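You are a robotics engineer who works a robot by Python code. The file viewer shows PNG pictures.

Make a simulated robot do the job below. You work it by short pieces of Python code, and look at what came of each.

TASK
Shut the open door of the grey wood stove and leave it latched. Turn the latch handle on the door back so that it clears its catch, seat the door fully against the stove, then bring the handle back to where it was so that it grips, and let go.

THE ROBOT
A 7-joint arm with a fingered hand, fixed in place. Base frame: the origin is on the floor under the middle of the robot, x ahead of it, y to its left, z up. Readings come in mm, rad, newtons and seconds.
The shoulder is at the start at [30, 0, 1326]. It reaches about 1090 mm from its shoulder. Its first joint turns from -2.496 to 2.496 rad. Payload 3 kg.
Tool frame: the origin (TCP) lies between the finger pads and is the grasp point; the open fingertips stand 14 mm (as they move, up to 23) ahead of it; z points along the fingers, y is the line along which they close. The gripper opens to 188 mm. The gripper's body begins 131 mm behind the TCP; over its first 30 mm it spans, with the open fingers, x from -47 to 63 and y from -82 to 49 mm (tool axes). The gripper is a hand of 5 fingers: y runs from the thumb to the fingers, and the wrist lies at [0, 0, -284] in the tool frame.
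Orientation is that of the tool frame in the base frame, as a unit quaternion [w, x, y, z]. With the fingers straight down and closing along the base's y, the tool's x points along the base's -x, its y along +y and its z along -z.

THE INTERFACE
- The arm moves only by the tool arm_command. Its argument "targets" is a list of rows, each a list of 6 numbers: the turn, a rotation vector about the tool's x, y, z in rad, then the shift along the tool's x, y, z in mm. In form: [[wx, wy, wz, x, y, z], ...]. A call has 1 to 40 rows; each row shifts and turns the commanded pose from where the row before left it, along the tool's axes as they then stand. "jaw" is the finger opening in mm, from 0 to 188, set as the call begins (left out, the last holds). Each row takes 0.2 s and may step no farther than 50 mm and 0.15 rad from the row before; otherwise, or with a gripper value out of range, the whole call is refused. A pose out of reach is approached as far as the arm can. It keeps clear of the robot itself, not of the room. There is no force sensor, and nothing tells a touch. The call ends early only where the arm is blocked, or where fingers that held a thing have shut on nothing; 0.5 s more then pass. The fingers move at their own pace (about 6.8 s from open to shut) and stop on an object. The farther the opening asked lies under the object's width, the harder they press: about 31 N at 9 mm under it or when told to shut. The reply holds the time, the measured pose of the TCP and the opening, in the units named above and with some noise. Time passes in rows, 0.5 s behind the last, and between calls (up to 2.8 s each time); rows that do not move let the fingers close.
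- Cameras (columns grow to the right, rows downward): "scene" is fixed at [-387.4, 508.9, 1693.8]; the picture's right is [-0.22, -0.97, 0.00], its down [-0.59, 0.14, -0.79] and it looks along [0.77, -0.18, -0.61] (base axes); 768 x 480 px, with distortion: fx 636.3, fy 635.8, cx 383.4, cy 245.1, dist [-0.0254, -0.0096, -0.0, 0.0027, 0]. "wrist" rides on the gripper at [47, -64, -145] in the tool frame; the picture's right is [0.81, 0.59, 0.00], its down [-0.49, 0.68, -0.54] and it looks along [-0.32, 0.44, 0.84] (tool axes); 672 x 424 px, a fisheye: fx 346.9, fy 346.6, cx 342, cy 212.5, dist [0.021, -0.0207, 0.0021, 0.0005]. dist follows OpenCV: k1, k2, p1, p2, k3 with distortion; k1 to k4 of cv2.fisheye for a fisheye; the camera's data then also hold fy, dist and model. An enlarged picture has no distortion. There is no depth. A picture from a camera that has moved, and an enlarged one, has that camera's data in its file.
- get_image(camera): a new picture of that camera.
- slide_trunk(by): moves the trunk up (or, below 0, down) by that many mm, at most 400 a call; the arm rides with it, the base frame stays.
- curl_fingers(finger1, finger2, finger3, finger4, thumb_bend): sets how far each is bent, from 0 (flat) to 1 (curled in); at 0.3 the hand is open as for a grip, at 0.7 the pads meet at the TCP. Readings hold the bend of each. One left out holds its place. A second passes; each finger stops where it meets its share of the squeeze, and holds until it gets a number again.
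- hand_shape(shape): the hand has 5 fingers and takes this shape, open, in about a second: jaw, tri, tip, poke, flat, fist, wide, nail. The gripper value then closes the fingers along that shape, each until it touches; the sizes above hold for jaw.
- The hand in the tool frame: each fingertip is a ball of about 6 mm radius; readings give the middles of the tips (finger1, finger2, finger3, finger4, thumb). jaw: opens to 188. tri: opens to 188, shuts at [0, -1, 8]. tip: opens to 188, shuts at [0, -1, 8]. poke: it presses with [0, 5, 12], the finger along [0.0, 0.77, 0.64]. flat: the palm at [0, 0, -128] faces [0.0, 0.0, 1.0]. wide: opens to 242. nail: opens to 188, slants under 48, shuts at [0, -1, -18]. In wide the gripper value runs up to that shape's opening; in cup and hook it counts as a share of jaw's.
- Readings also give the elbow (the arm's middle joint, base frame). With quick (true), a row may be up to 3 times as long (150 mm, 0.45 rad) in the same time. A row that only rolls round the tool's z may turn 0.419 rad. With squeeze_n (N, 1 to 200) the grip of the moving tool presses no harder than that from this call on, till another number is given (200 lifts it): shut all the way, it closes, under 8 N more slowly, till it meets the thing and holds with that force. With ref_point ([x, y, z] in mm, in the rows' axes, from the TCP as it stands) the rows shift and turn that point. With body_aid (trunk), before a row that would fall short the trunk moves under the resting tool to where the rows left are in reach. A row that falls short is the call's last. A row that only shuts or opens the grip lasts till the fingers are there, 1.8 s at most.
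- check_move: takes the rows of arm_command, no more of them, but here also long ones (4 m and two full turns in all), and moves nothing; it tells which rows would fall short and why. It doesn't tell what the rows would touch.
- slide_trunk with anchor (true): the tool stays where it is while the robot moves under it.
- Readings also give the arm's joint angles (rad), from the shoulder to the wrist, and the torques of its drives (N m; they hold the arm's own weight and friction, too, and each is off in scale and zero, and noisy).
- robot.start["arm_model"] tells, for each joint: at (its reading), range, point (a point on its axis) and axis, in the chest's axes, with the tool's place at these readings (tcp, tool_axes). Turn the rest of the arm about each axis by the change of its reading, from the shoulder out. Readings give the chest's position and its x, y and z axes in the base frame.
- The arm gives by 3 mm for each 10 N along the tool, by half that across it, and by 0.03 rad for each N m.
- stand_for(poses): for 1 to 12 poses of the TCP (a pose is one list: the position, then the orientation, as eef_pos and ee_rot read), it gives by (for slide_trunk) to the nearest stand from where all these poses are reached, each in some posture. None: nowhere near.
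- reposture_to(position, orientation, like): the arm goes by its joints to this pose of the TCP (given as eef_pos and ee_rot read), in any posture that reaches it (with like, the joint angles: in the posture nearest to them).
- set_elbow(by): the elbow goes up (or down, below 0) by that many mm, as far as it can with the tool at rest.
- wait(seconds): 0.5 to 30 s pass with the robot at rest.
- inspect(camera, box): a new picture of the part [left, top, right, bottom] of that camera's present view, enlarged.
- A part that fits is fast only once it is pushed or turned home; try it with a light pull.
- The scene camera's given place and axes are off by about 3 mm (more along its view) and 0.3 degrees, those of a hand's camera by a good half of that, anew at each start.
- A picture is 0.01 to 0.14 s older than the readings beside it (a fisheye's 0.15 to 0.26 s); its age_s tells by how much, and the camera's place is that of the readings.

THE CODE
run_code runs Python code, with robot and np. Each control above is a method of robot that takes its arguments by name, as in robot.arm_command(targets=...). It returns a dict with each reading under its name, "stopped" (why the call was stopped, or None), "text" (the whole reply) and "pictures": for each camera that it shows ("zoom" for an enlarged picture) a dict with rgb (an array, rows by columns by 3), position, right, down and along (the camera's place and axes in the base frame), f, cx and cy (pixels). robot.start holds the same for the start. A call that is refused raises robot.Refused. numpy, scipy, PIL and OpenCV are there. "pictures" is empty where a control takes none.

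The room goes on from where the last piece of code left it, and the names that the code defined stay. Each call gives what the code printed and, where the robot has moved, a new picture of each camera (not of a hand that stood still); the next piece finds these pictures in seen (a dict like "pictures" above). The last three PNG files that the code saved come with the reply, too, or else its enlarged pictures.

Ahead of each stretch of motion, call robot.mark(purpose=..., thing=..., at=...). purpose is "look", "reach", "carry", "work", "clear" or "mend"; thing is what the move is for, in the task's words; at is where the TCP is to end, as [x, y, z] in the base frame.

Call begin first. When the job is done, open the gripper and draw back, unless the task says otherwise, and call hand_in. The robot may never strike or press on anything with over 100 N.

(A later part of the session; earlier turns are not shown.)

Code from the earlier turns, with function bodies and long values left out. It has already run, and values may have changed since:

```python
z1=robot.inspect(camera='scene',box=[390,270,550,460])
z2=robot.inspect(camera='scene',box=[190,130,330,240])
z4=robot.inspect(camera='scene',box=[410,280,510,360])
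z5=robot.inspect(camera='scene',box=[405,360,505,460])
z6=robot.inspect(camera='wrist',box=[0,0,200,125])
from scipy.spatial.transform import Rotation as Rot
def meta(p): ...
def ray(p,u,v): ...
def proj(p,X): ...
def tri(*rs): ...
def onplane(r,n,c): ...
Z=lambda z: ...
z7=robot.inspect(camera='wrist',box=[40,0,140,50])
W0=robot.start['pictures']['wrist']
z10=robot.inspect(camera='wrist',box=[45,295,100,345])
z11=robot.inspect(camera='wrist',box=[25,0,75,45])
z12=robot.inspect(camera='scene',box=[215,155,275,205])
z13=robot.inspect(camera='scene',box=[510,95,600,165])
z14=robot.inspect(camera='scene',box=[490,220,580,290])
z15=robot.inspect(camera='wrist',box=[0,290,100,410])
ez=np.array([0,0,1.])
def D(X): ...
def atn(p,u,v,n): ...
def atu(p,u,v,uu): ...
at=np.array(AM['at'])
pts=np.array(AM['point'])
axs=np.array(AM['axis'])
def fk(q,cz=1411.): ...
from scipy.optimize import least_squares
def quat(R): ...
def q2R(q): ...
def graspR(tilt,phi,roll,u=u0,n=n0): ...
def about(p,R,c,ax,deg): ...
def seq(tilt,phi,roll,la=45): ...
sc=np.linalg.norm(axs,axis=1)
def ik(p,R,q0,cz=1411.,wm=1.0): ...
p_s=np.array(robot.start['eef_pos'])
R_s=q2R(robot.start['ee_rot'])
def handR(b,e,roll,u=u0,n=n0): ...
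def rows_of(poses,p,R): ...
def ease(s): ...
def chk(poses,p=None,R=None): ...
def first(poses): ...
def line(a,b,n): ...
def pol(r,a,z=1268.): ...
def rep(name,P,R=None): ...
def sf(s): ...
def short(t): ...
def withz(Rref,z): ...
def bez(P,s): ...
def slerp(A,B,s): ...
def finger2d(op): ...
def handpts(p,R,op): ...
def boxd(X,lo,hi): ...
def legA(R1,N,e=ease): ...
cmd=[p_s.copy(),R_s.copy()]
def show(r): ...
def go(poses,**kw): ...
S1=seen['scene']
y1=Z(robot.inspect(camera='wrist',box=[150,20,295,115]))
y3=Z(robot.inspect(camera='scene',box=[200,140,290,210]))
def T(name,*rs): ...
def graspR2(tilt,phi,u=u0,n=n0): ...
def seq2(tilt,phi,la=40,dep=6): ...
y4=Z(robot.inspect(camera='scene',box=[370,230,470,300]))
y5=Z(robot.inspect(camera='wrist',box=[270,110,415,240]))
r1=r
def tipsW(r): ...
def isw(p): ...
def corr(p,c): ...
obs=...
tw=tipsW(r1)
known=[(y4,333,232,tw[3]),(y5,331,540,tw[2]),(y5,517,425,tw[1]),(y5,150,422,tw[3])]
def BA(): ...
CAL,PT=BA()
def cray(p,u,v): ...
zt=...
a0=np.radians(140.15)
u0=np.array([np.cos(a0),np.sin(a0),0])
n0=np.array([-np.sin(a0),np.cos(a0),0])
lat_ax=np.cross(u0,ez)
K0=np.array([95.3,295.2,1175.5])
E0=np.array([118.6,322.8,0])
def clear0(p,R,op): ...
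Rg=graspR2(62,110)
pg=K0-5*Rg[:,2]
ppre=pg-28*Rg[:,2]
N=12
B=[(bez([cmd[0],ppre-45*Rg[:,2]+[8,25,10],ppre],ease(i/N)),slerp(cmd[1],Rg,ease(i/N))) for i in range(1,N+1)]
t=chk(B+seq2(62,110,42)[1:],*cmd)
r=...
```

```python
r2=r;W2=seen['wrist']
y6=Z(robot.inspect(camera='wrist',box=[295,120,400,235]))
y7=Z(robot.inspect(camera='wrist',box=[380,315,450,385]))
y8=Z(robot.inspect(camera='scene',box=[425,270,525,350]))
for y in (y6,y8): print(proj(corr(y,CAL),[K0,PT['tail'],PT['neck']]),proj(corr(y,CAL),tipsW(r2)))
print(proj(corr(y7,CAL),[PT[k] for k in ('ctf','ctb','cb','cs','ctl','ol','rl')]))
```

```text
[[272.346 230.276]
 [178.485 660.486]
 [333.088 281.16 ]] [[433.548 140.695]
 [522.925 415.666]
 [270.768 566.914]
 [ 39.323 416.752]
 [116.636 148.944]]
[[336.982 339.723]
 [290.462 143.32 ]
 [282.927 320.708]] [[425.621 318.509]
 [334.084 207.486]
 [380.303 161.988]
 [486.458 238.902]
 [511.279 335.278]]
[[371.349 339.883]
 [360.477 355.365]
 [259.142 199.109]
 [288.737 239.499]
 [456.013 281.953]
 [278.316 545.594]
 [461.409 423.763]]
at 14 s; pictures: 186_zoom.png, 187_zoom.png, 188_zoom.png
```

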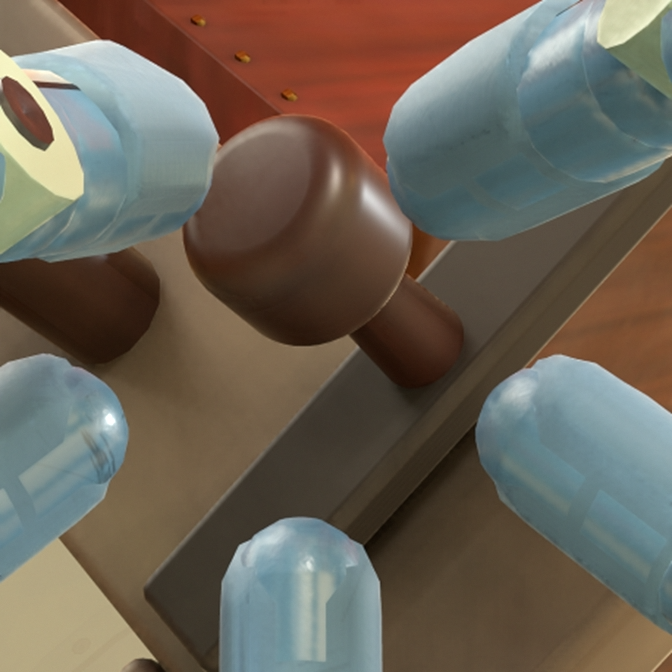

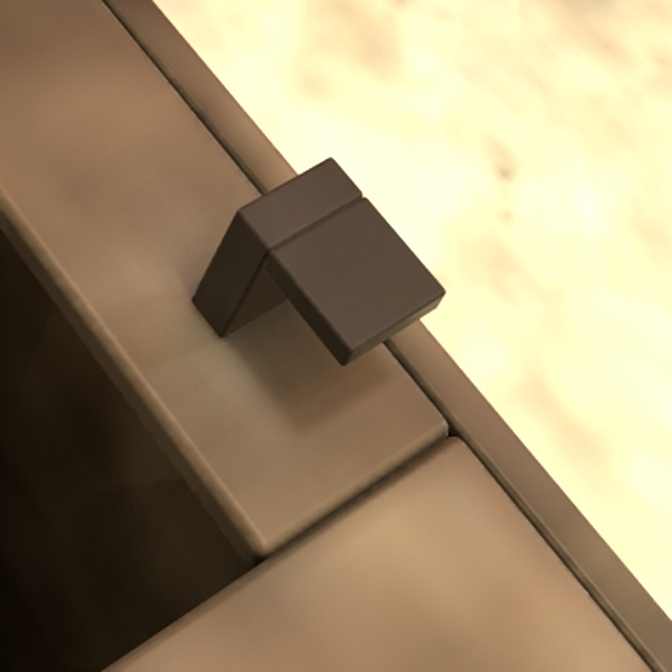

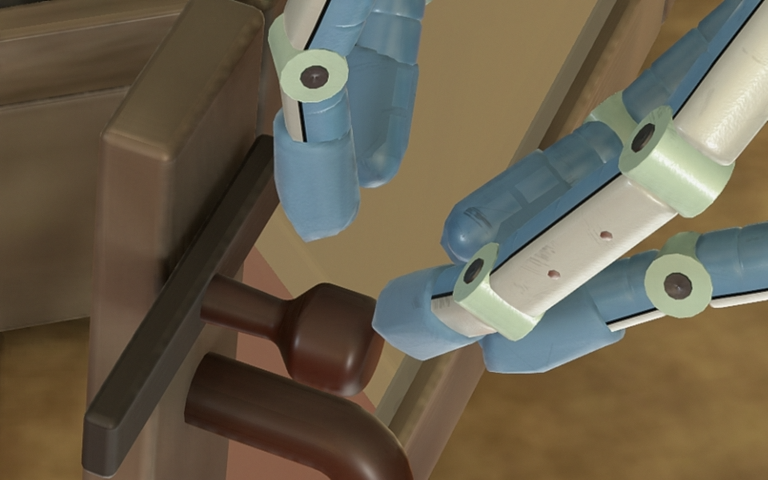

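```python
camt=np.array([46.5,-64.4,-145.]);
Bt=R_s.T@np.stack([W0['right'],W0['down'],W0['along']],1)
print(R_s.T@(W0['position']-p_s),Bt)
Bt=np.array([[0.809,-0.4933,-0.3197],[0.5878,0.679,0.44],[0,-0.5438,0.8392]])
def toolof(p):
    R=np.stack([p['right'],p['down'],p['along']],1)@Bt.T;R=Rot.from_matrix(R).as_matrix();return p['position']-R@camt,R
for y in (W2,y6,y7): print(toolof(y)[0]-cmd[0],Rot.from_matrix(toolof(y)[1]@cmd[1].T).as_rotvec())
obs['knob'].append((y6,298,230));obs['ctf'].append((y7,352,349));obs['ctb'].append((y7,343,365));obs['cb'].append((y7,238,209));obs['cs'].append((y7,270,250));obs['ctl'].append((y7,445,292));obs['rl'].append((y7,451,434));obs['ol'].append((y7,260,560))
obs['tailb']=[(Z(z4),375,133),(y1,86,440),(y6,144,592)]
CAL,PT=BA()
for k,v in PT.items(): print(k,v,D(v),tri(*[cray(*o) for o in obs[k]])[1])
print('shelf back',onplane(cray(y7,192,300),[0,1,0],PT['cb'][1]),onplane(cray(y7,222,337),[0,1,0],PT['cb'][1]))
pt,Rt=toolof(y6)
print('knob in tool',Rt.T@(PT['knob']-pt),Rt.T@(tri(cray(y6,298,230),cray(y8,334,338))[0]-pt))
print(proj(corr(y8,CAL),np.array(r2['fingertips'])@Rt.T+pt))
y9=Z(robot.inspect(camera='wrist',box=[35,285,115,365]))
```

```text
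[  46.79   -64.6   -145.007] [[ 0.809 -0.492 -0.321]
 [ 0.588  0.679  0.44 ]
 [ 0.002 -0.545  0.839]]
[-1.381  1.514  1.881] [ 0.002  0.    -0.001]
[-1.381  1.514  1.881] [ 0.002  0.    -0.001]
[-1.381  1.514  1.881] [ 0.002  0.    -0.001]
cost 18.131062702717635 cal [ 2.189  2.531 -6.481  0.001  0.003  0.004  0.789  1.572  1.527  0.003
 -0.003  0.   ]
tto [  77.2    345.74  1182.423] [  46.484    8.916 1182.423] [0.5, 0.5, 0.3]
tti [  81.588  350.873 1182.266] [  46.404    2.164 1182.266] [0.4, 0.6, 0.3]
tbo [  77.234  345.617 1168.47 ] [  46.378    8.99  1168.47 ] [0.4, 0.5, 0.2]
tail [ 144.563  289.494 1182.2  ] [ -41.274    8.934 1182.2  ] [0.7, 0.4, 0.7]
knob [  95.481  296.347 1176.344] [   0.798   35.122 1176.344] [0.0, 0.3, 1.0, 0.9]
neck [ 102.818  304.564 1175.776] [   0.431   24.113 1175.776] [0.4, 0.6, 0.2]
dbo [119.199 322.844 909.062] [ -0.431  -0.418 909.062] [1.2, 1.6, 0.6]
dto [ 120.085  323.19  1207.212] [  -0.89    -1.251 1207.212] [0.2, 0.2]
dti [ 127.788  334.915 1208.259] [   0.71   -15.188 1208.259] [0.1, 0.1]
ctf [ 474.317  522.991 1191.165] [-144.814 -381.628 1191.165] [0.1, 0.2, 0.2]
ctb [ 480.476  523.038 1191.18 ] [-149.513 -385.611 1191.18 ] [0.0, 0.1, 0.1]
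cb [ 474.678  522.988 1154.734] [-145.093 -381.857 1154.734] [0.1, 0.1, 0.1]
cs [ 474.747  522.929 1165.354] [-145.184 -381.855 1165.354] [0.1, 0.1, 0.0]
ctl [ 475.53   552.584 1190.719] [-126.782 -405.124 1190.719] [0.1, 0.1, 0.1]
ol [ 513.609  499.137 1205.57 ] [-190.265 -388.492 1205.57 ] [0.7, 0.8, 0.5]
rl [ 513.622  557.629 1206.266] [-152.795 -433.406 1206.266] [0.1, 0.1, 0.0]
drk [611.241 255.588 700.668] [-421.281 -264.074  700.668] [0.1, 0.1]
topl [ 505.855  578.201 1280.718] [-133.65  -444.223 1280.718] [0.3, 0.3]
topbl [ 988.503  576.625 1282.737] [-505.2   -752.284 1282.737] [0.8, 0.8]
tailb [ 143.75   289.731 1170.329] [ -40.498    9.272 1170.329] [0.5, 0.9, 0.8]
shelf back [ 510.806  522.988 1154.937] [ 510.301  522.988 1165.188]
knob in tool [-1.737  0.352 33.759] [-1.099  0.642 33.605]
[[418.361 320.168]
 [326.439 209.304]
 [372.841 163.698]
 [479.436 240.403]
 [504.41  336.771]]
at 14 s; pictures: 189_zoom.png
```

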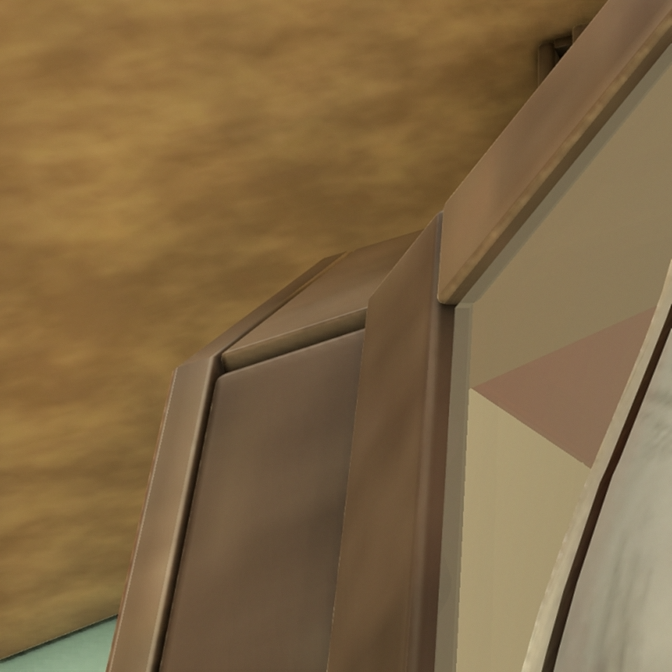

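```python
print('hinge bot outer',tri(cray(y9,367,304),cray(Z(z14),345,266)))
print('stile bot',tri(cray(y9,217,378),cray(Z(z14),459,220)))
print('side bot',tri(cray(y9,174,369),cray(Z(z14),494,241)))
for zt in (1205.5,1207):
    P=lambda p,u,v:onplane(cray(p,u,v),[0,0,1],zt)
    ho=P(Z(z13),367,181);hi=P(Z(z13),310,170);fo=P(Z(z4),262,97);fi=P(Z(z4),192,75)
    print(' hinge outer',ho,'inner',hi,' free outer',fo,'inner',fi,'len',np.linalg.norm(fo-ho),'ang',np.degrees(np.arctan2(*(fo-ho)[[1,0]])))
    print(' rail',P(Z(z13),499,138),P(Z(z13),272,163),P(Z(z2),382,94),P(y3,223,104))
kt=Rt.T@(tri(cray(y6,298,230),cray(y8,341,346))[0]-pt);print('knob in tool',kt)
print(proj(corr(y6,CAL),np.array(r2['fingertips'])@Rt.T+pt))
print('in cmd frame',cmd[0]+cmd[1]@kt)
g=robot.get_image(camera='wrist');print(g['text'],toolof(g['pictures']['wrist'])[0]-cmd[0])
```

```text
hinge bot outer (array([493.68 ,   7.977, 912.682]), [0.9, 0.9])
stile bot (array([520.267, -41.469, 901.668]), [0.2, 0.2])
side bot (array([516.219, -51.894, 894.852]), [0.0, 0.0])
 hinge outer [ 503.492    4.089 1205.5  ] inner [ 512.435   15.354 1205.5  ]  free outer [ 121.724  322.608 1205.5  ] inner [ 130.874  333.885 1205.5  ] len 497.1938161244855 ang 140.1609186693424
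 rail [ 518.137  -38.988 1205.5  ] [ 518.268   22.999 1205.5  ] [ 513.415  498.904 1205.5  ] [ 515.017  557.76  1205.5  ]
 hinge outer [ 500.745    5.631 1207.   ] inner [ 509.66    16.862 1207.   ]  free outer [ 120.144  323.176 1207.   ] inner [ 129.267  334.418 1207.   ] len 495.6725023074298 ang 140.1609186693424
 rail [ 515.345  -37.314 1207.   ] [ 515.476   24.484 1207.   ] [ 510.637  498.933 1207.   ] [ 512.235  557.609 1207.   ]
knob in tool [-0.676 -0.494 33.142]
[[462.066 134.674]
 [550.188 411.074]
 [296.115 563.423]
 [ 64.635 412.894]
 [143.473 143.571]]
in cmd frame [  95.46   294.588 1174.933]
taken [-1.381  1.514  1.881]
at 14 s; pictures: none, as the robot has not moved
```

```python
K0=np.array([95.5,295.2,1175.4]);H=np.array([507.5,13.5,0])
pg=K0-Rg@np.array([0,0.7,6])
N=5;p0=cmd[0].copy()
robot.mark(purpose='reach',thing='latch handle on the stove door',at=[float(v) for v in pg])
r=go([(p0+(pg-p0)*ease(i/N),Rg) for i in range(1,N+1)],jaw=29)
def look(sb=[425,270,525,350],wb=[285,125,400,260]):
    a=Z(robot.inspect(camera='wrist',box=wb));b=Z(robot.inspect(camera='scene',box=sb));return a,b
x1,x2=look()
pt,Rt=toolof(x1);print(pt-cmd[0],proj(corr(x1,CAL),pt+Rt@[0,0,6]))
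```

```text
stopped None t 15.3 pos [92.3, 289.4, 1179.7] w 29.6 q [-49. -39. -20. 118.  39.  77.  -6.] chest [0.8, -0.2, 1034.9] elbow [-75.5, -26.7, 1438.0]
 err [-2.323 -2.069 -0.369] rot [0.001 0.004 0.001] tq [-1.24, 0.15, 0.83, -5.02, 0.93, -0.12, 0.11]
 tips [[19.4, -5.4, 7.2], [12.4, 16.3, 7.5], [-11.7, 17.2, 7.3], [-20.0, -5.3, 7.2], [-0.6, -20.7, 7.9]] [0.64, 0.64, 0.64, 0.64, 0.64]
[-0.961 -0.145  0.255] [[332.842 271.9  ]]
at 15 s; pictures: scene, wrist, 192_zoom.png, 193_zoom.png
```

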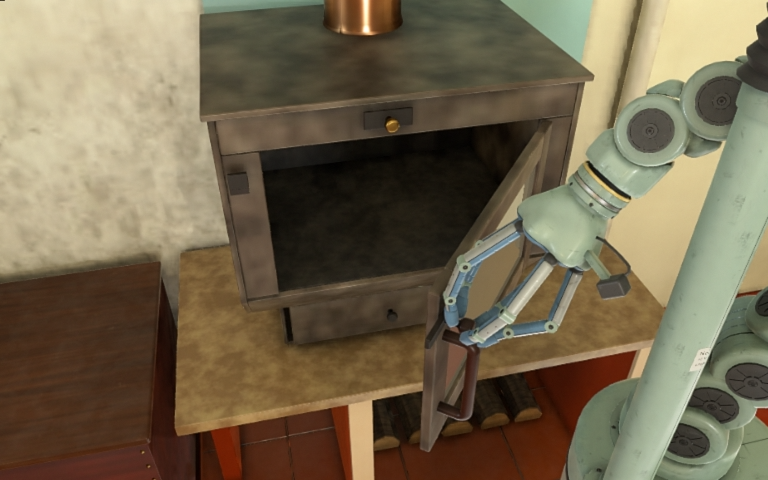

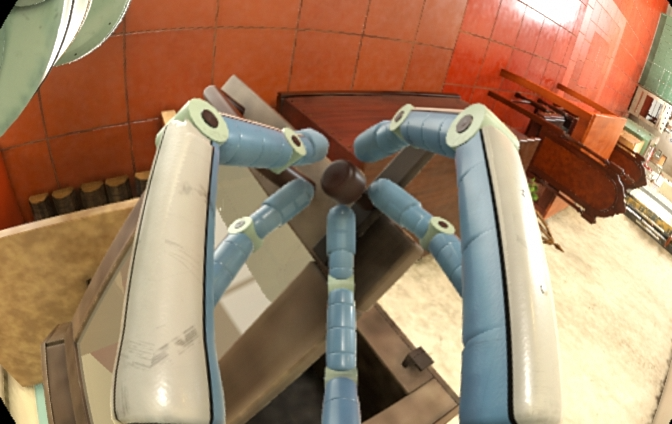

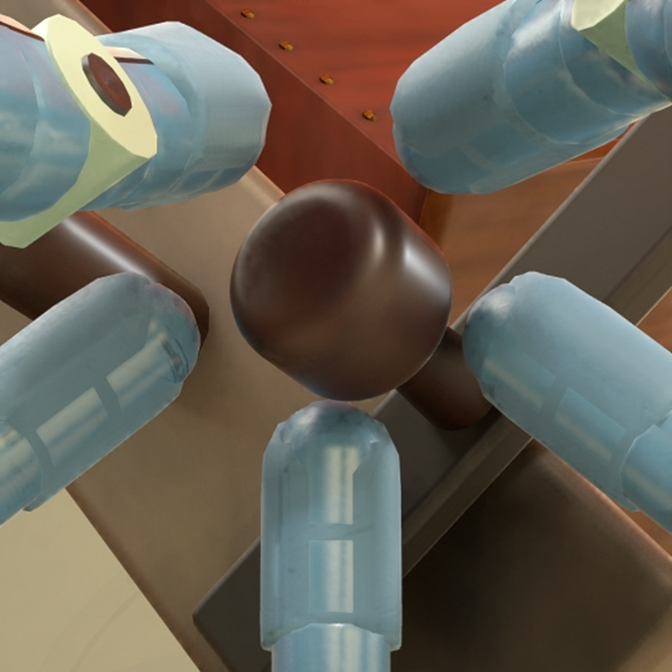

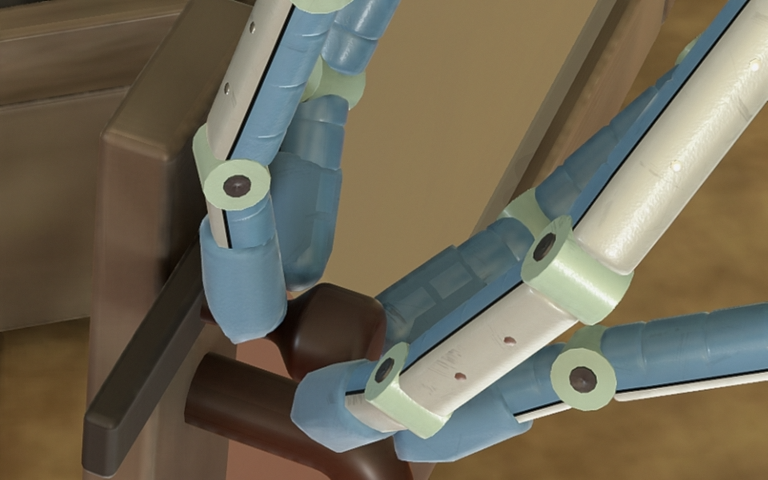

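```python
robot.mark(purpose='reach',thing='latch handle on the stove door',at=[float(v) for v in pg])
r=go([(pg,Rg)],jaw=0,squeeze_n=25)
x3,x4=look()
pt,Rt=toolof(x3);print(pt-cmd[0],proj(corr(x3,CAL),pt+Rt@[0,0,6]))
```

```text
stopped None t 16.5 pos [92.2, 289.6, 1179.2] w 15.5 q [-49. -39. -20. 118.  39.  77.  -6.] chest [0.9, -0.2, 1035.0] elbow [-74.7, -27.8, 1436.6]
 err [-2.423 -1.869 -0.869] rot [0.001 0.002 0.002] tq [-0.9, -0.68, 0.37, -4.91, 0.78, -0.64, 0.08]
 tips [[13.3, -3.7, 6.8], [8.6, 12.4, 7.0], [-8.2, 10.7, 7.3], [-12.6, -4.2, 7.1], [-0.1, -10.7, 7.0]] [0.67, 0.66, 0.67, 0.68, 0.67]
[-1.029 -0.004 -0.187] [[332.822 271.956]]
at 17 s; pictures: scene, wrist, 196_zoom.png, 197_zoom.png
```

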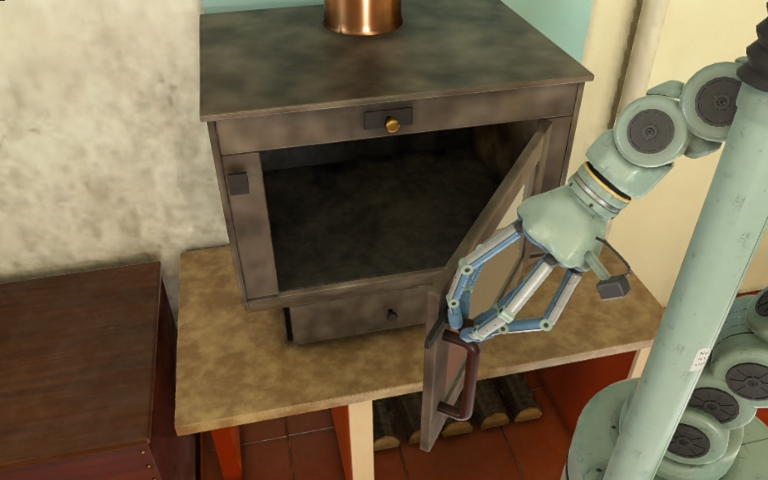

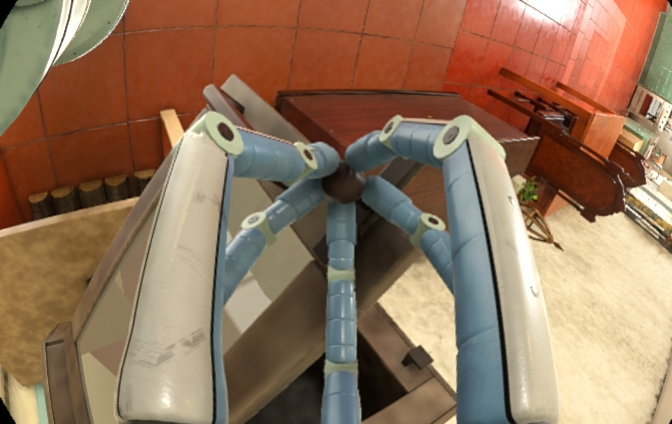

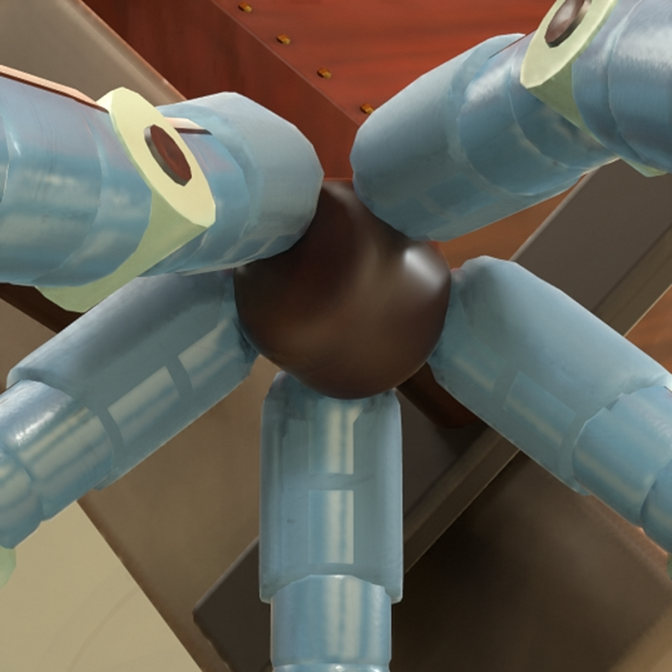

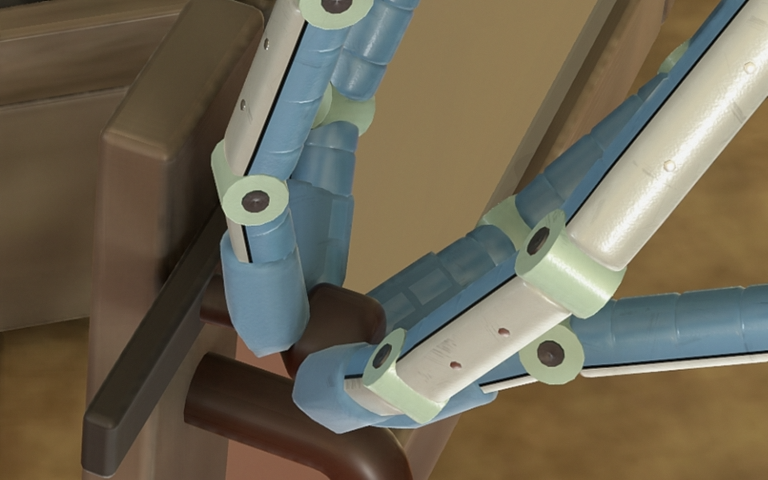

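```python
rg=r
PV0=K0-32*u0
N=8
robot.mark(purpose='work',thing='latch handle on the stove door',at=[float(v) for v in about(pg,Rg,PV0,lat_ax,42)[0]])
P=[about(pg,Rg,PV0,lat_ax,22*ease(i/N)) for i in range(1,N+1)]
print(chk(P+[about(pg,Rg,PV0,lat_ax,a) for a in (30,35,40,45,50,55)],*cmd))
r=go(P)
x5,x6=look(sb=[410,265,510,345],wb=[270,110,440,280])
pt,Rt=toolof(x5);print(pt-cmd[0],proj(corr(x5,CAL),pt+Rt@[0,0,6]))
```

```text
every row is in reach
stopped None t 18.7 pos [96.0, 288.8, 1190.7] w 15.0 q [-19. -36.  26. 130.  26.  72. -12.] chest [1.0, -0.1, 1034.9] elbow [-3.3, -87.9, 1429.2]
 err [-1.658 -0.136 -0.374] rot [0.    0.001 0.   ] tq [-1.29, -5.51, 1.61, -17.25, 3.32, -2.23, -0.01]
 tips [[12.1, -5.1, 7.6], [7.9, 10.8, 6.7], [-8.2, 10.7, 7.3], [-12.6, -4.2, 7.1], [-0.1, -10.7, 7.0]] [0.67, 0.67, 0.67, 0.68, 0.67]
[-0.839  0.099 -0.738] [[281.962 279.104]]
at 19 s; pictures: scene, wrist, 201_zoom.png, 202_zoom.png
```

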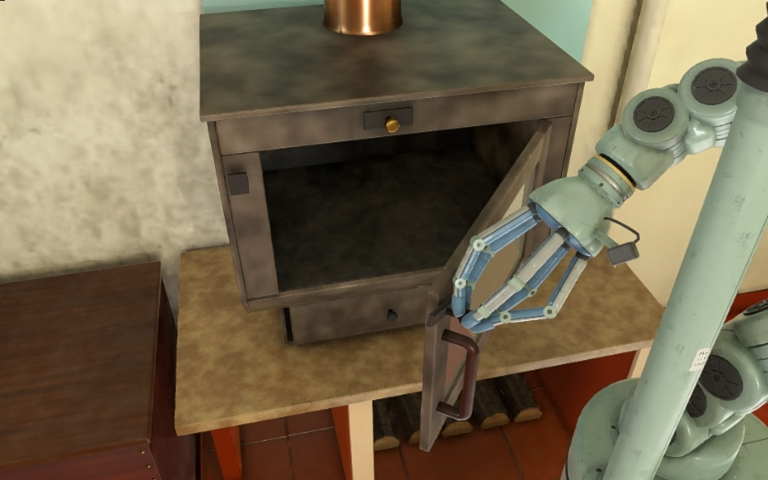

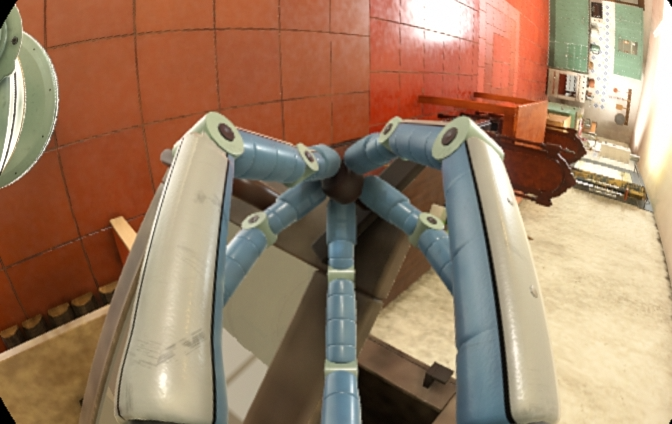

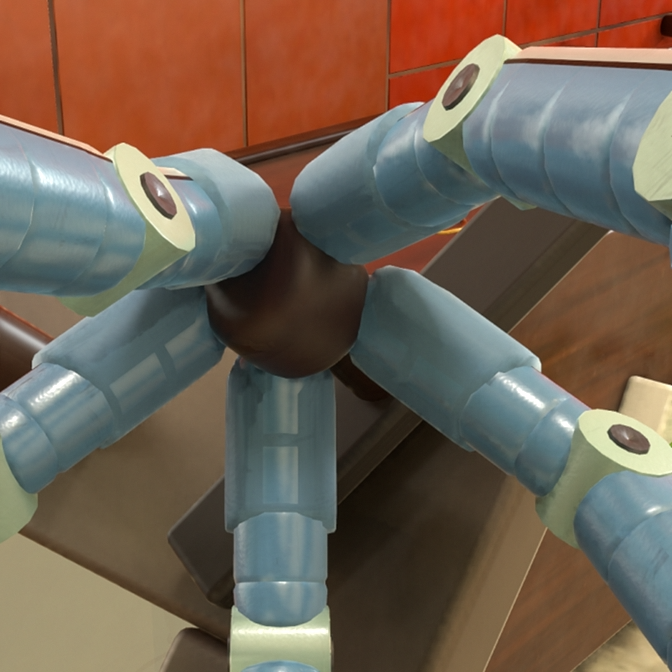

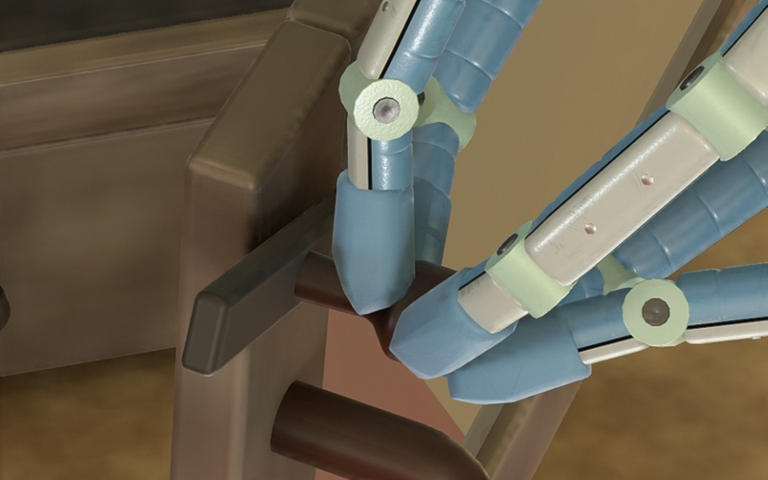

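```python
def axes(q,cz):
    R=np.eye(3);t=np.zeros(3);P=[];Ax=[]
    for i in range(7):
        P.append(R@pts[i]+t);Ax.append(R@axs[i]/sc[i])
        Ri=Rot.from_rotvec(axs[i]*(q[i]-at[i])).as_matrix();t=t+R@(pts[i]-Ri@pts[i]);R=R@Ri
    return np.array(P)+[0,0,cz],np.array(Ax)
def gravreg(q):
    P,Ax=axes(q,1411);p,R,_=fk(q)
    M=[((P[2]+P[3])/2,3),(P[3],3),(P[5],5),(p-170*R[:,2],7)]
    return np.array([[Ax[i]@np.cross((X-P[i])/1000,[0,0,9.81]) if i<k else 0 for X,k in M] for i in range(7)])
free=[([-1.178,0.302,-0.325,0.175,0.386,0.482,0.093],[-0.84,-14.04,2.87,-3.91,0.08,0.01,0.07]),
(r1['joint angles'],r1['joint torques']),([-0.822,0.014,-0.012,0.234,0.578,0.67,-0.44],[-0.97,-6.44,0.3,-4.72,0.95,-0.18,0.03]),(r2['joint angles'],r2['joint torques']),(rg['joint angles'],[-1.24,0.15,0.83,-5.02,0.93,-0.12,0.11])]
Aa=np.vstack([np.hstack([gravreg(np.array(q)),np.eye(7)]) for q,t in free]);bb=np.concatenate([t for q,t in free])
gm=np.linalg.lstsq(Aa,bb,rcond=None)[0];print(gm,(Aa@gm-bb).reshape(-1,7))
def force(r):
    q=np.array(r['joint angles']);dt=np.array(r['joint torques'])-np.hstack([gravreg(q),np.eye(7)])@gm
    P,Ax=axes(q,1411);p,R,_=fk(q);J=np.cross(Ax,(p-P)/1000)
    w=np.array([1,.6,1,1,2,2,2])
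    F=np.linalg.lstsq(J*w[:,None],dt*w,rcond=None)[0];return F,dt-J@F
for rr in (rg,r):
    F,e=force(rr);print('hand pushes with',F,'u,n,z',F@u0,F@n0,F[2],e)
def atn(p,u,v,n): return D(onplane(cray(p,u,v),n0,E0@n0+n))
print('before',atn(Z(z4),207,364,9),atn(Z(z4),205,417,9),atn(Z(z4),300,238,9),'door',atn(Z(z4),262,97,0), D(onplane(cray(Z(z4),262,97),ez,1207)))
print('door now',D(onplane(cray(x6,259,188),ez,1207)))
print('after',atn(x6,229,302,9),atn(x6,214,376,9),atn(x6,304,275,9))
print('wrist tail before',atn(x3,192,615,9),'after',atn(x5,166,535,9))
print('stile corner',atn(x5,222,632,0))
```

```text
[ 4.837 -1.282  0.585  0.759 -0.994 -2.959 -0.555 -1.535  0.082  0.027
  0.064] [[-0.154 -0.057 -0.604  0.021  0.002  0.023 -0.006]
 [ 0.216  1.185 -0.213 -0.873  0.216  0.099 -0.036]
 [-0.024 -1.266  0.263  0.403 -0.092  0.034  0.034]
 [-0.284  0.832  0.302 -0.019  0.004  0.031  0.054]
 [ 0.246 -0.694  0.252  0.469 -0.129 -0.187 -0.046]]
hand pushes with [ 1.141  1.265 -0.55 ] u,n,z -0.06548767352362453 -1.7022040823912659 -0.5496773316154934 [-0.224 -0.295 -0.462 -0.142  0.021  0.037  0.016]
hand pushes with [ 10.993 -31.703  39.458] u,n,z -28.753992071456427 17.295003959325765 39.45751559879498 [-4.286 -2.629 -0.946 -1.81  -0.432 -0.233 -0.075]
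before [  46.7      9.    1183.237] [  46.045    9.    1168.506] [   0.218    9.    1175.229] door [   2.554   -0.    1210.329] [  -0.945   -1.278 1207.   ]
door now [  -0.399   -1.669 1207.   ]
after [  40.281    9.    1216.381] [  45.567    9.    1202.367] [   0.356    9.    1189.435]
wrist tail before [ -41.242    9.    1168.944] after [ -37.405    9.    1163.352]
stile corner [ -47.162   -0.    1174.12 ]
at 19 s; pictures: none, as the robot has not moved
```

```python
r=robot.wait(seconds=0.5);show(r)
F,e=force(r);print('hand pushes with',F,'u,n,z',F@u0,F@n0,F[2],e)
def tray(p,u,v):
    o,d=ray(p,u,v);return toolof(p)[1].T@d
print(tray(x3,192,615),tray(x5,166,535))
x7=Z(robot.inspect(camera='scene',box=[560,30,768,200]))
```

```text
stopped None t 19.2 pos [96.0, 288.7, 1190.8] w 15.0 q [-19. -36.  26. 130.  26.  72. -12.] chest [1.0, 0.0, 1034.9] elbow [-3.3, -87.9, 1429.2]
 err [-1.658 -0.236 -0.274] rot [0.    0.001 0.   ] tq [-1.31, -5.88, 2.68, -14.59, 3.56, -2.14, -0.03]
 tips [[12.1, -5.1, 7.6], [7.9, 10.8, 6.7], [-8.2, 10.7, 7.3], [-12.6, -4.2, 7.1], [-0.1, -10.7, 7.0]] [0.67, 0.67, 0.67, 0.68, 0.67]
hand pushes with [  8.459 -24.192  33.457] u,n,z -21.995772909952976 13.152210222262624 33.4565245363751 [-3.337 -3.456  0.32  -0.931 -0.483 -0.441 -0.095]
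[-0.436  0.458  0.775] [-0.436  0.45   0.779]
at 19 s; pictures: scene, wrist, 205_zoom.png
```

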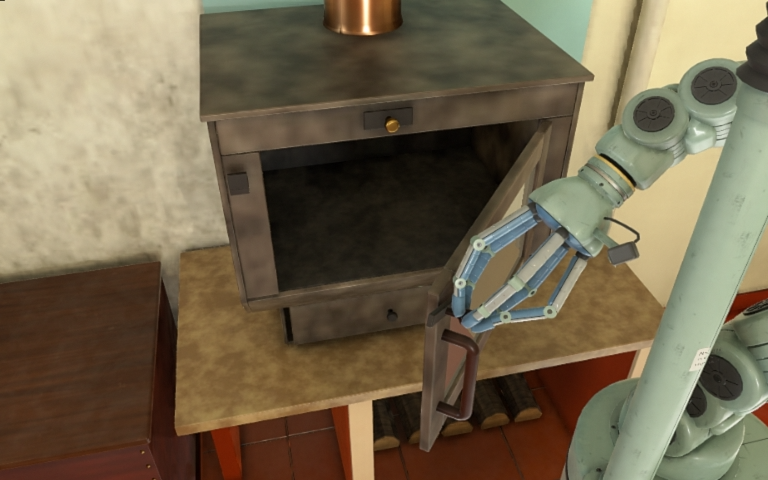

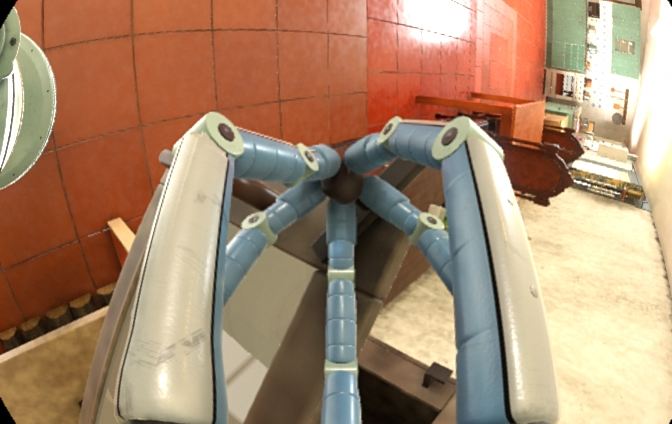

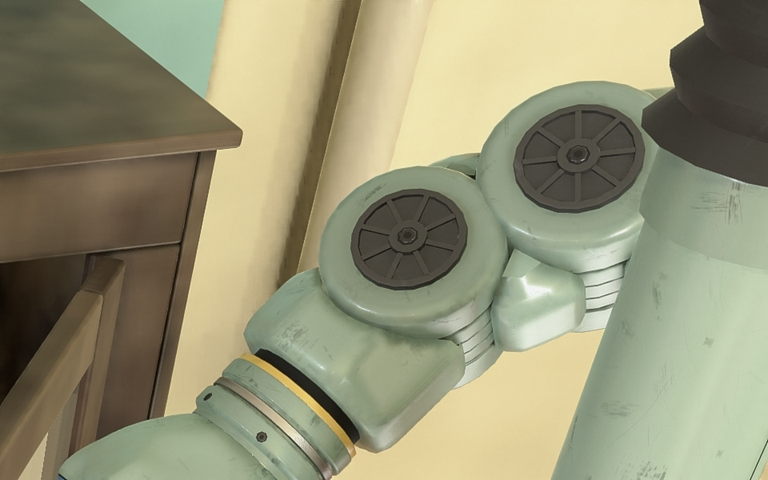

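```python
Aa=np.vstack([np.hstack([gravreg(np.array(q)),np.eye(7)]) for q,t in free]+[np.hstack([np.zeros((7,4)),0.7*np.eye(7)])]);bb=np.concatenate([np.array(t)/sc for q,t in free]+[np.zeros(7)])
gm=np.linalg.lstsq(Aa,bb,rcond=None)[0];print(gm,(Aa@gm-bb).reshape(-1,7))
def force(r):
    q=np.array(r['joint angles']);dt=np.array(r['joint torques'])/sc-np.hstack([gravreg(q),np.eye(7)])@gm
    P,Ax=axes(q,1411);p,R,_=fk(q);J=np.cross(Ax,(p-P)/1000)
    w=np.array([1,1,1,1,2,2,2])
    F=np.linalg.lstsq(J*w[:,None],dt*w,rcond=None)[0];return F,dt-J@F
for rr in (rg,r):
    F,e=force(rr);print('hand pushes with',F,'u,n,z',F@u0,F@n0,F[2],e)
```

```text
[-0.531  1.003 -0.012  0.546 -0.905 -0.534 -0.262  0.007  0.325  0.062
  0.058] [[-0.065  0.068 -0.335  0.05   0.245  0.063 -0.012]
 [ 0.305  0.469 -0.155  0.07   0.12   0.11  -0.042]
 [ 0.065 -0.447  0.177  0.061 -0.209 -0.003  0.028]
 [-0.195  0.357  0.229 -0.149 -0.1   -0.062  0.048]
 [ 0.335 -0.185  0.212 -0.036 -0.215 -0.138 -0.052]
 [-0.634 -0.374 -0.183  0.005  0.228  0.044  0.041]]
hand pushes with [ 0.169  0.554 -0.535] u,n,z 0.22508749737986003 -0.534072618699751 -0.5353169181789484 [-0.035 -0.208 -0.369  0.027  0.048  0.023  0.022]
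hand pushes with [-0.236 -0.718 10.514] u,n,z -0.2788831119874747 0.7018896013095194 10.513802861146907 [-0.364 -1.32  -0.113  0.214 -0.048 -0.187 -0.089]
at 19 s; pictures: none, as the robot has not moved
```

```python
LA=43
N=8
P=[about(pg,Rg,PV0,lat_ax,22+(LA-22)*ease(i/N)) for i in range(1,N+1)]
robot.mark(purpose='work',thing='latch handle on the stove door',at=[float(v) for v in P[-1][0]])
r=go(P,squeeze_n=31)
F,e=force(r);print('hand pushes with',F,'u,n,z',F@u0,F@n0,F[2],e)
x8,x9=look(sb=[410,265,510,345],wb=[270,110,440,280])
pt,Rt=toolof(x8);print(pt-cmd[0])
```

```text
stopped None t 21.2 pos [103.6, 286.0, 1197.6] w 15.9 q [ 10. -23.  54. 143.  19.  75. -20.] chest [1.0, 0.0, 1034.9] elbow [51.1, -122.5, 1378.2]
 err [ 0.287  1.784 -1.868] rot [0.001 0.002 0.002] tq [-0.5, -4.01, 4.69, -10.8, 4.82, 0.16, -0.05]
 tips [[12.1, -5.1, 7.6], [7.9, 10.8, 6.7], [-8.2, 10.7, 7.3], [-12.6, -4.2, 7.1], [-0.1, -10.7, 7.0]] [0.68, 0.67, 0.67, 0.68, 0.67]
hand pushes with [ 1.046  0.875 11.169] u,n,z -0.24224138655923477 -1.3415982431167446 11.168850314191294 [ 0.173 -1.811  1.146 -0.391 -0.119 -0.021 -0.109]
[-0.241 -0.538 -2.219]
at 21 s; pictures: scene, wrist, 208_zoom.png, 209_zoom.png
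```

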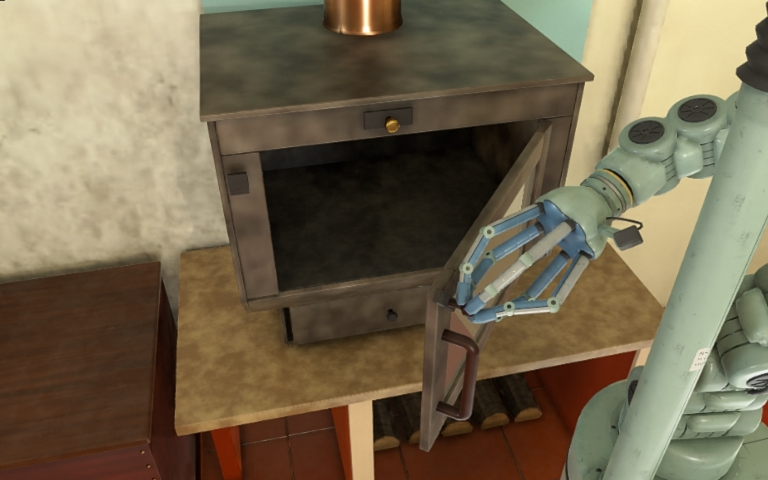

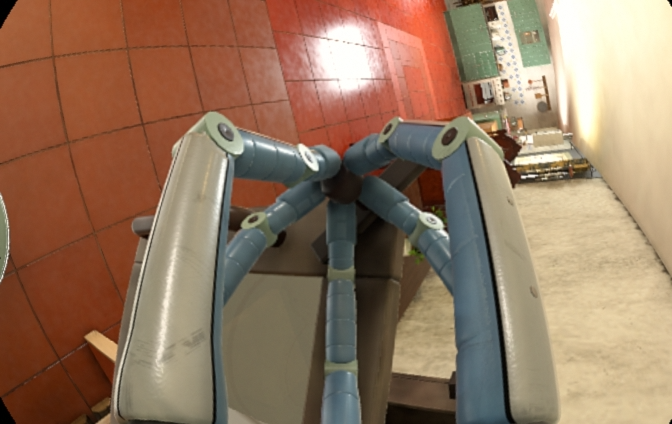

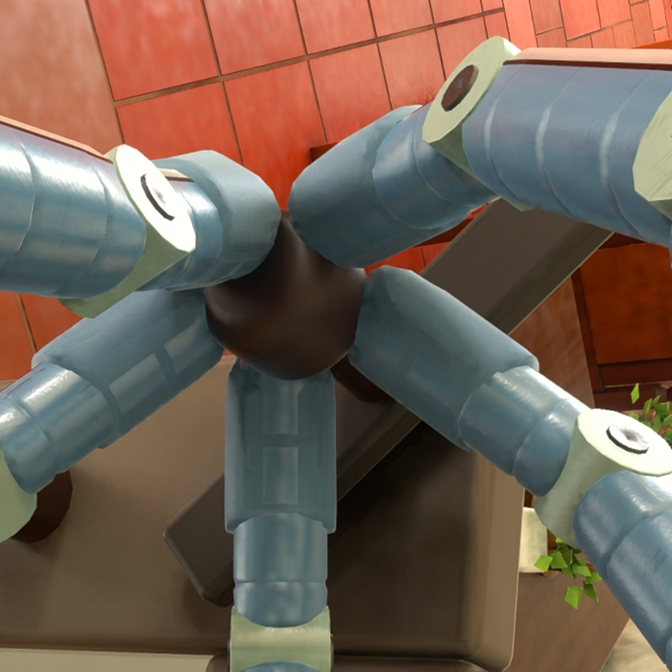

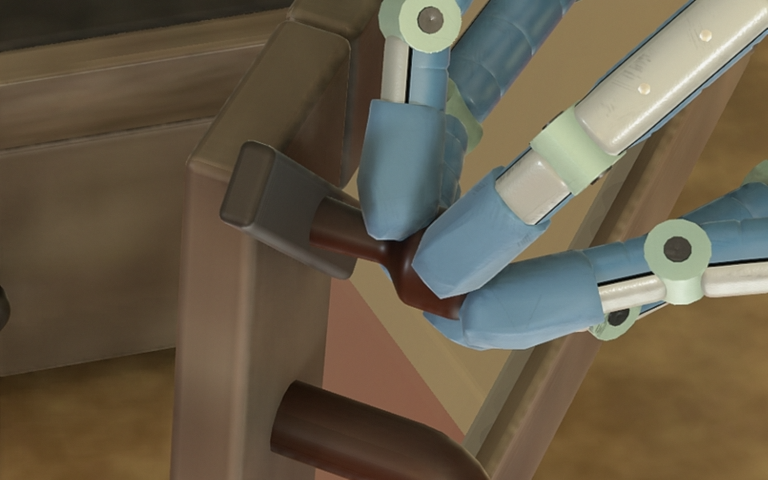

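```python
print('after',atn(x9,276,150,8.3),atn(x9,246,230,8.3),atn(x9,319,220,8.3),atn(x9,347,279,8.3))
pl,Rl=cmd[0].copy(),cmd[1].copy()
N=26;SW=43.5
P=[about(pl,Rl,H,-ez,SW*ease(i/N)) for i in range(1,N+1)]
def pose(sw,la,off=np.zeros(3)):
    p,R=about(*about(pg,Rg,PV0,lat_ax,la),H,-ez,sw);return p+off,R
t=chk(P+[pose(50.3,a) for a in (43,30,20,10,0,-4)],*cmd);print(t)
if t.startswith('every'):
    robot.mark(purpose='work',thing='stove door',at=[float(v) for v in pose(49.8,LA)[0]])
    r=go(P)
    F,e=force(r);print('hand pushes with',F,e)
    x10,x11=look(sb=[200,120,340,230],wb=[270,110,500,300])
    pt,Rt=toolof(x10);print(pt-cmd[0])
```

```text
after [  19.26     8.3   1236.103] [  32.081    8.3   1226.974] [  -7.866    8.3   1196.726] [ -28.187    8.3   1163.999]
every row is in reach
stopped None t 26.9 pos [400.6, 482.9, 1197.4] w 16.6 q [-49.   1.  28. 114.  39.   5.   5.] chest [0.1, -0.2, 1035.3] elbow [191.5, 54.2, 1403.5]
 err [-0.062 -5.194 -2.068] rot [-0.008  0.004 -0.005] tq [-7.67, -30.17, 0.87, -25.76, 0.74, 2.42, 0.04]
 tips [[10.6, -3.2, 6.9], [7.9, 10.8, 6.7], [-7.7, 11.8, 7.1], [-12.6, -4.2, 7.1], [-0.3, -9.9, 6.2]] [0.68, 0.67, 0.67, 0.67, 0.67]
hand pushes with [-6.182  9.367 15.039] [-1.337 -0.455  0.021 -1.113 -1.881 -0.169 -0.019]
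[ 2.012 -6.986 -2.116]
at 27 s; pictures: scene, wrist, 213_zoom.png, 214_zoom.png
```

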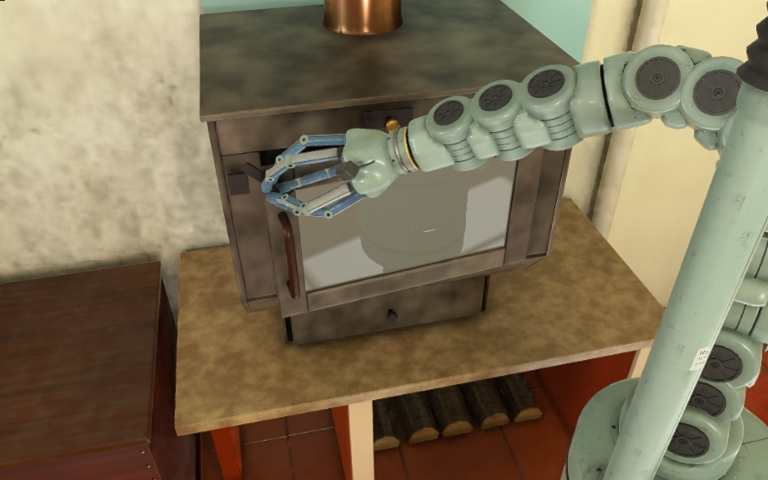

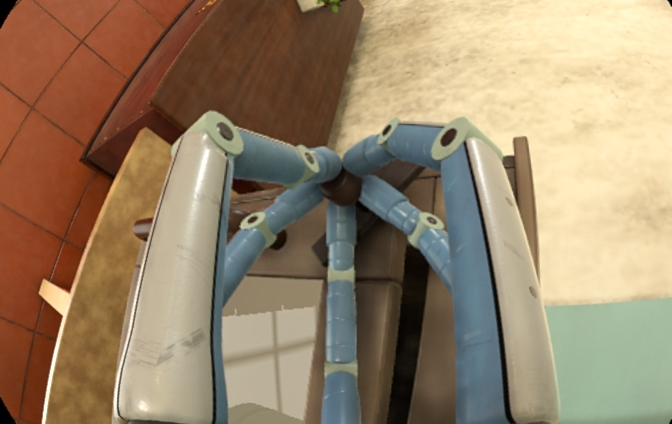

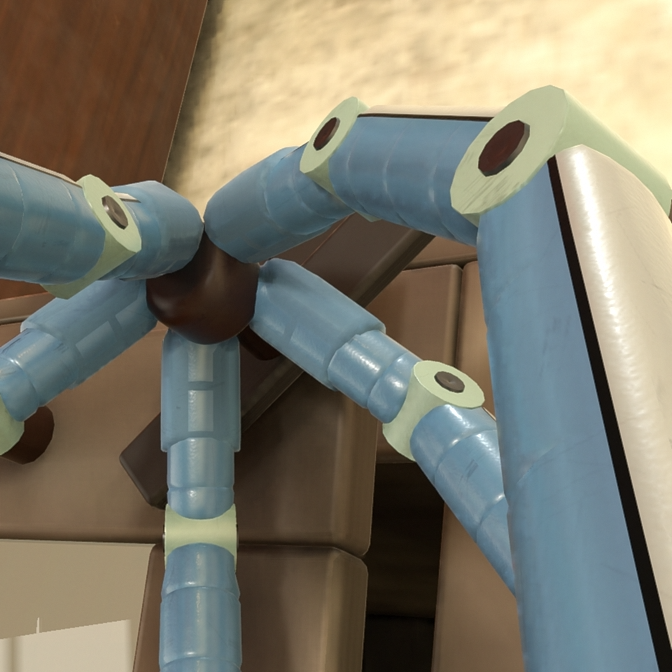

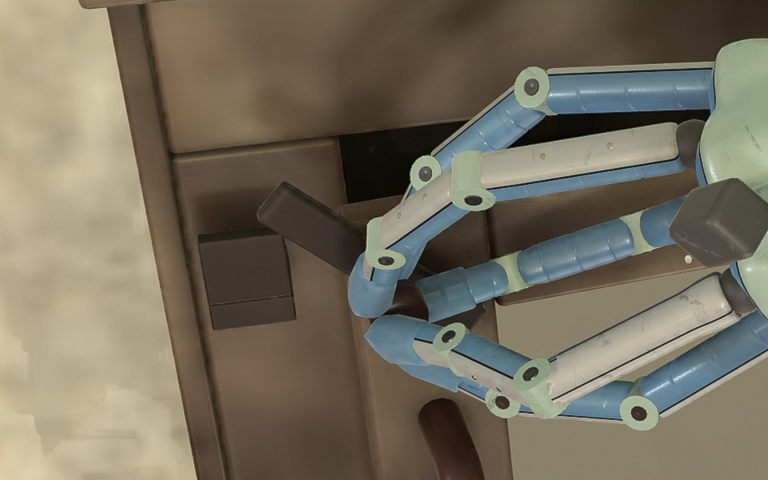

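```python
H=np.array([501,5.5,0])
from scipy.optimize import minimize_scalar
sw0=minimize_scalar(lambda s:np.linalg.norm((pose(s,LA)[0]-pt)[:2]),bounds=(40,50),method='bounded').x
print(sw0,pose(sw0,LA)[0]-pt)
off=cmd[0]-pose(sw0,LA)[0];print(off,pose(49.85,LA)[0],pose(49.85,0)[0])
N=12
P=[pose(sw0+(49.85-sw0)*(1-(1-ease(i/N))**1.3),LA,off*max(0,1-i/4)) for i in range(1,N+1)]
t=chk(P+[pose(50.3,a) for a in (43,30,20,10,0,-4)],*cmd);print(t)
if t.startswith('every'):
    robot.mark(purpose='work',thing='stove door',at=[float(v) for v in P[-1][0]])
    r=go(P)
    F,e=force(r);print('hand pushes with',F,e)
    x12,x13=look(sb=[200,120,340,230],wb=[270,110,500,300])
    pt,Rt=toolof(x12);print(pt-cmd[0])
```

```text
43.29496648577768 [ 0.007 -0.034  2.116]
[-2.019  7.02   0.   ] [ 457.614  489.189 1199.468] [ 457.555  500.509 1180.069]
every row is in reach
stopped None t 29.4 pos [454.3, 490.2, 1198.5] w 16.7 q [-48.   7.  24. 106.  41.   4.   8.] chest [1.1, -0.9, 1034.7] elbow [204.7, 79.0, 1404.7]
 err [-3.314  1.011 -0.968] rot [-0.004  0.005  0.008] tq [2.12, -33.14, -3.23, -41.28, 0.25, -11.24, -0.12]
 tips [[12.0, -3.8, 7.6], [7.9, 10.8, 6.7], [-8.5, 10.9, 7.8], [-12.6, -4.2, 7.1], [0.1, -10.8, 6.0]] [0.68, 0.67, 0.67, 0.67, 0.67]
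hand pushes with [ 7.873 -0.5   15.036] [-0.915 -0.423 -1.878 -0.959 -1.616 -0.159 -0.18 ]
[-3.942  0.772 -1.163]
at 29 s; pictures: scene, wrist, 218_zoom.png, 219_zoom.png
```

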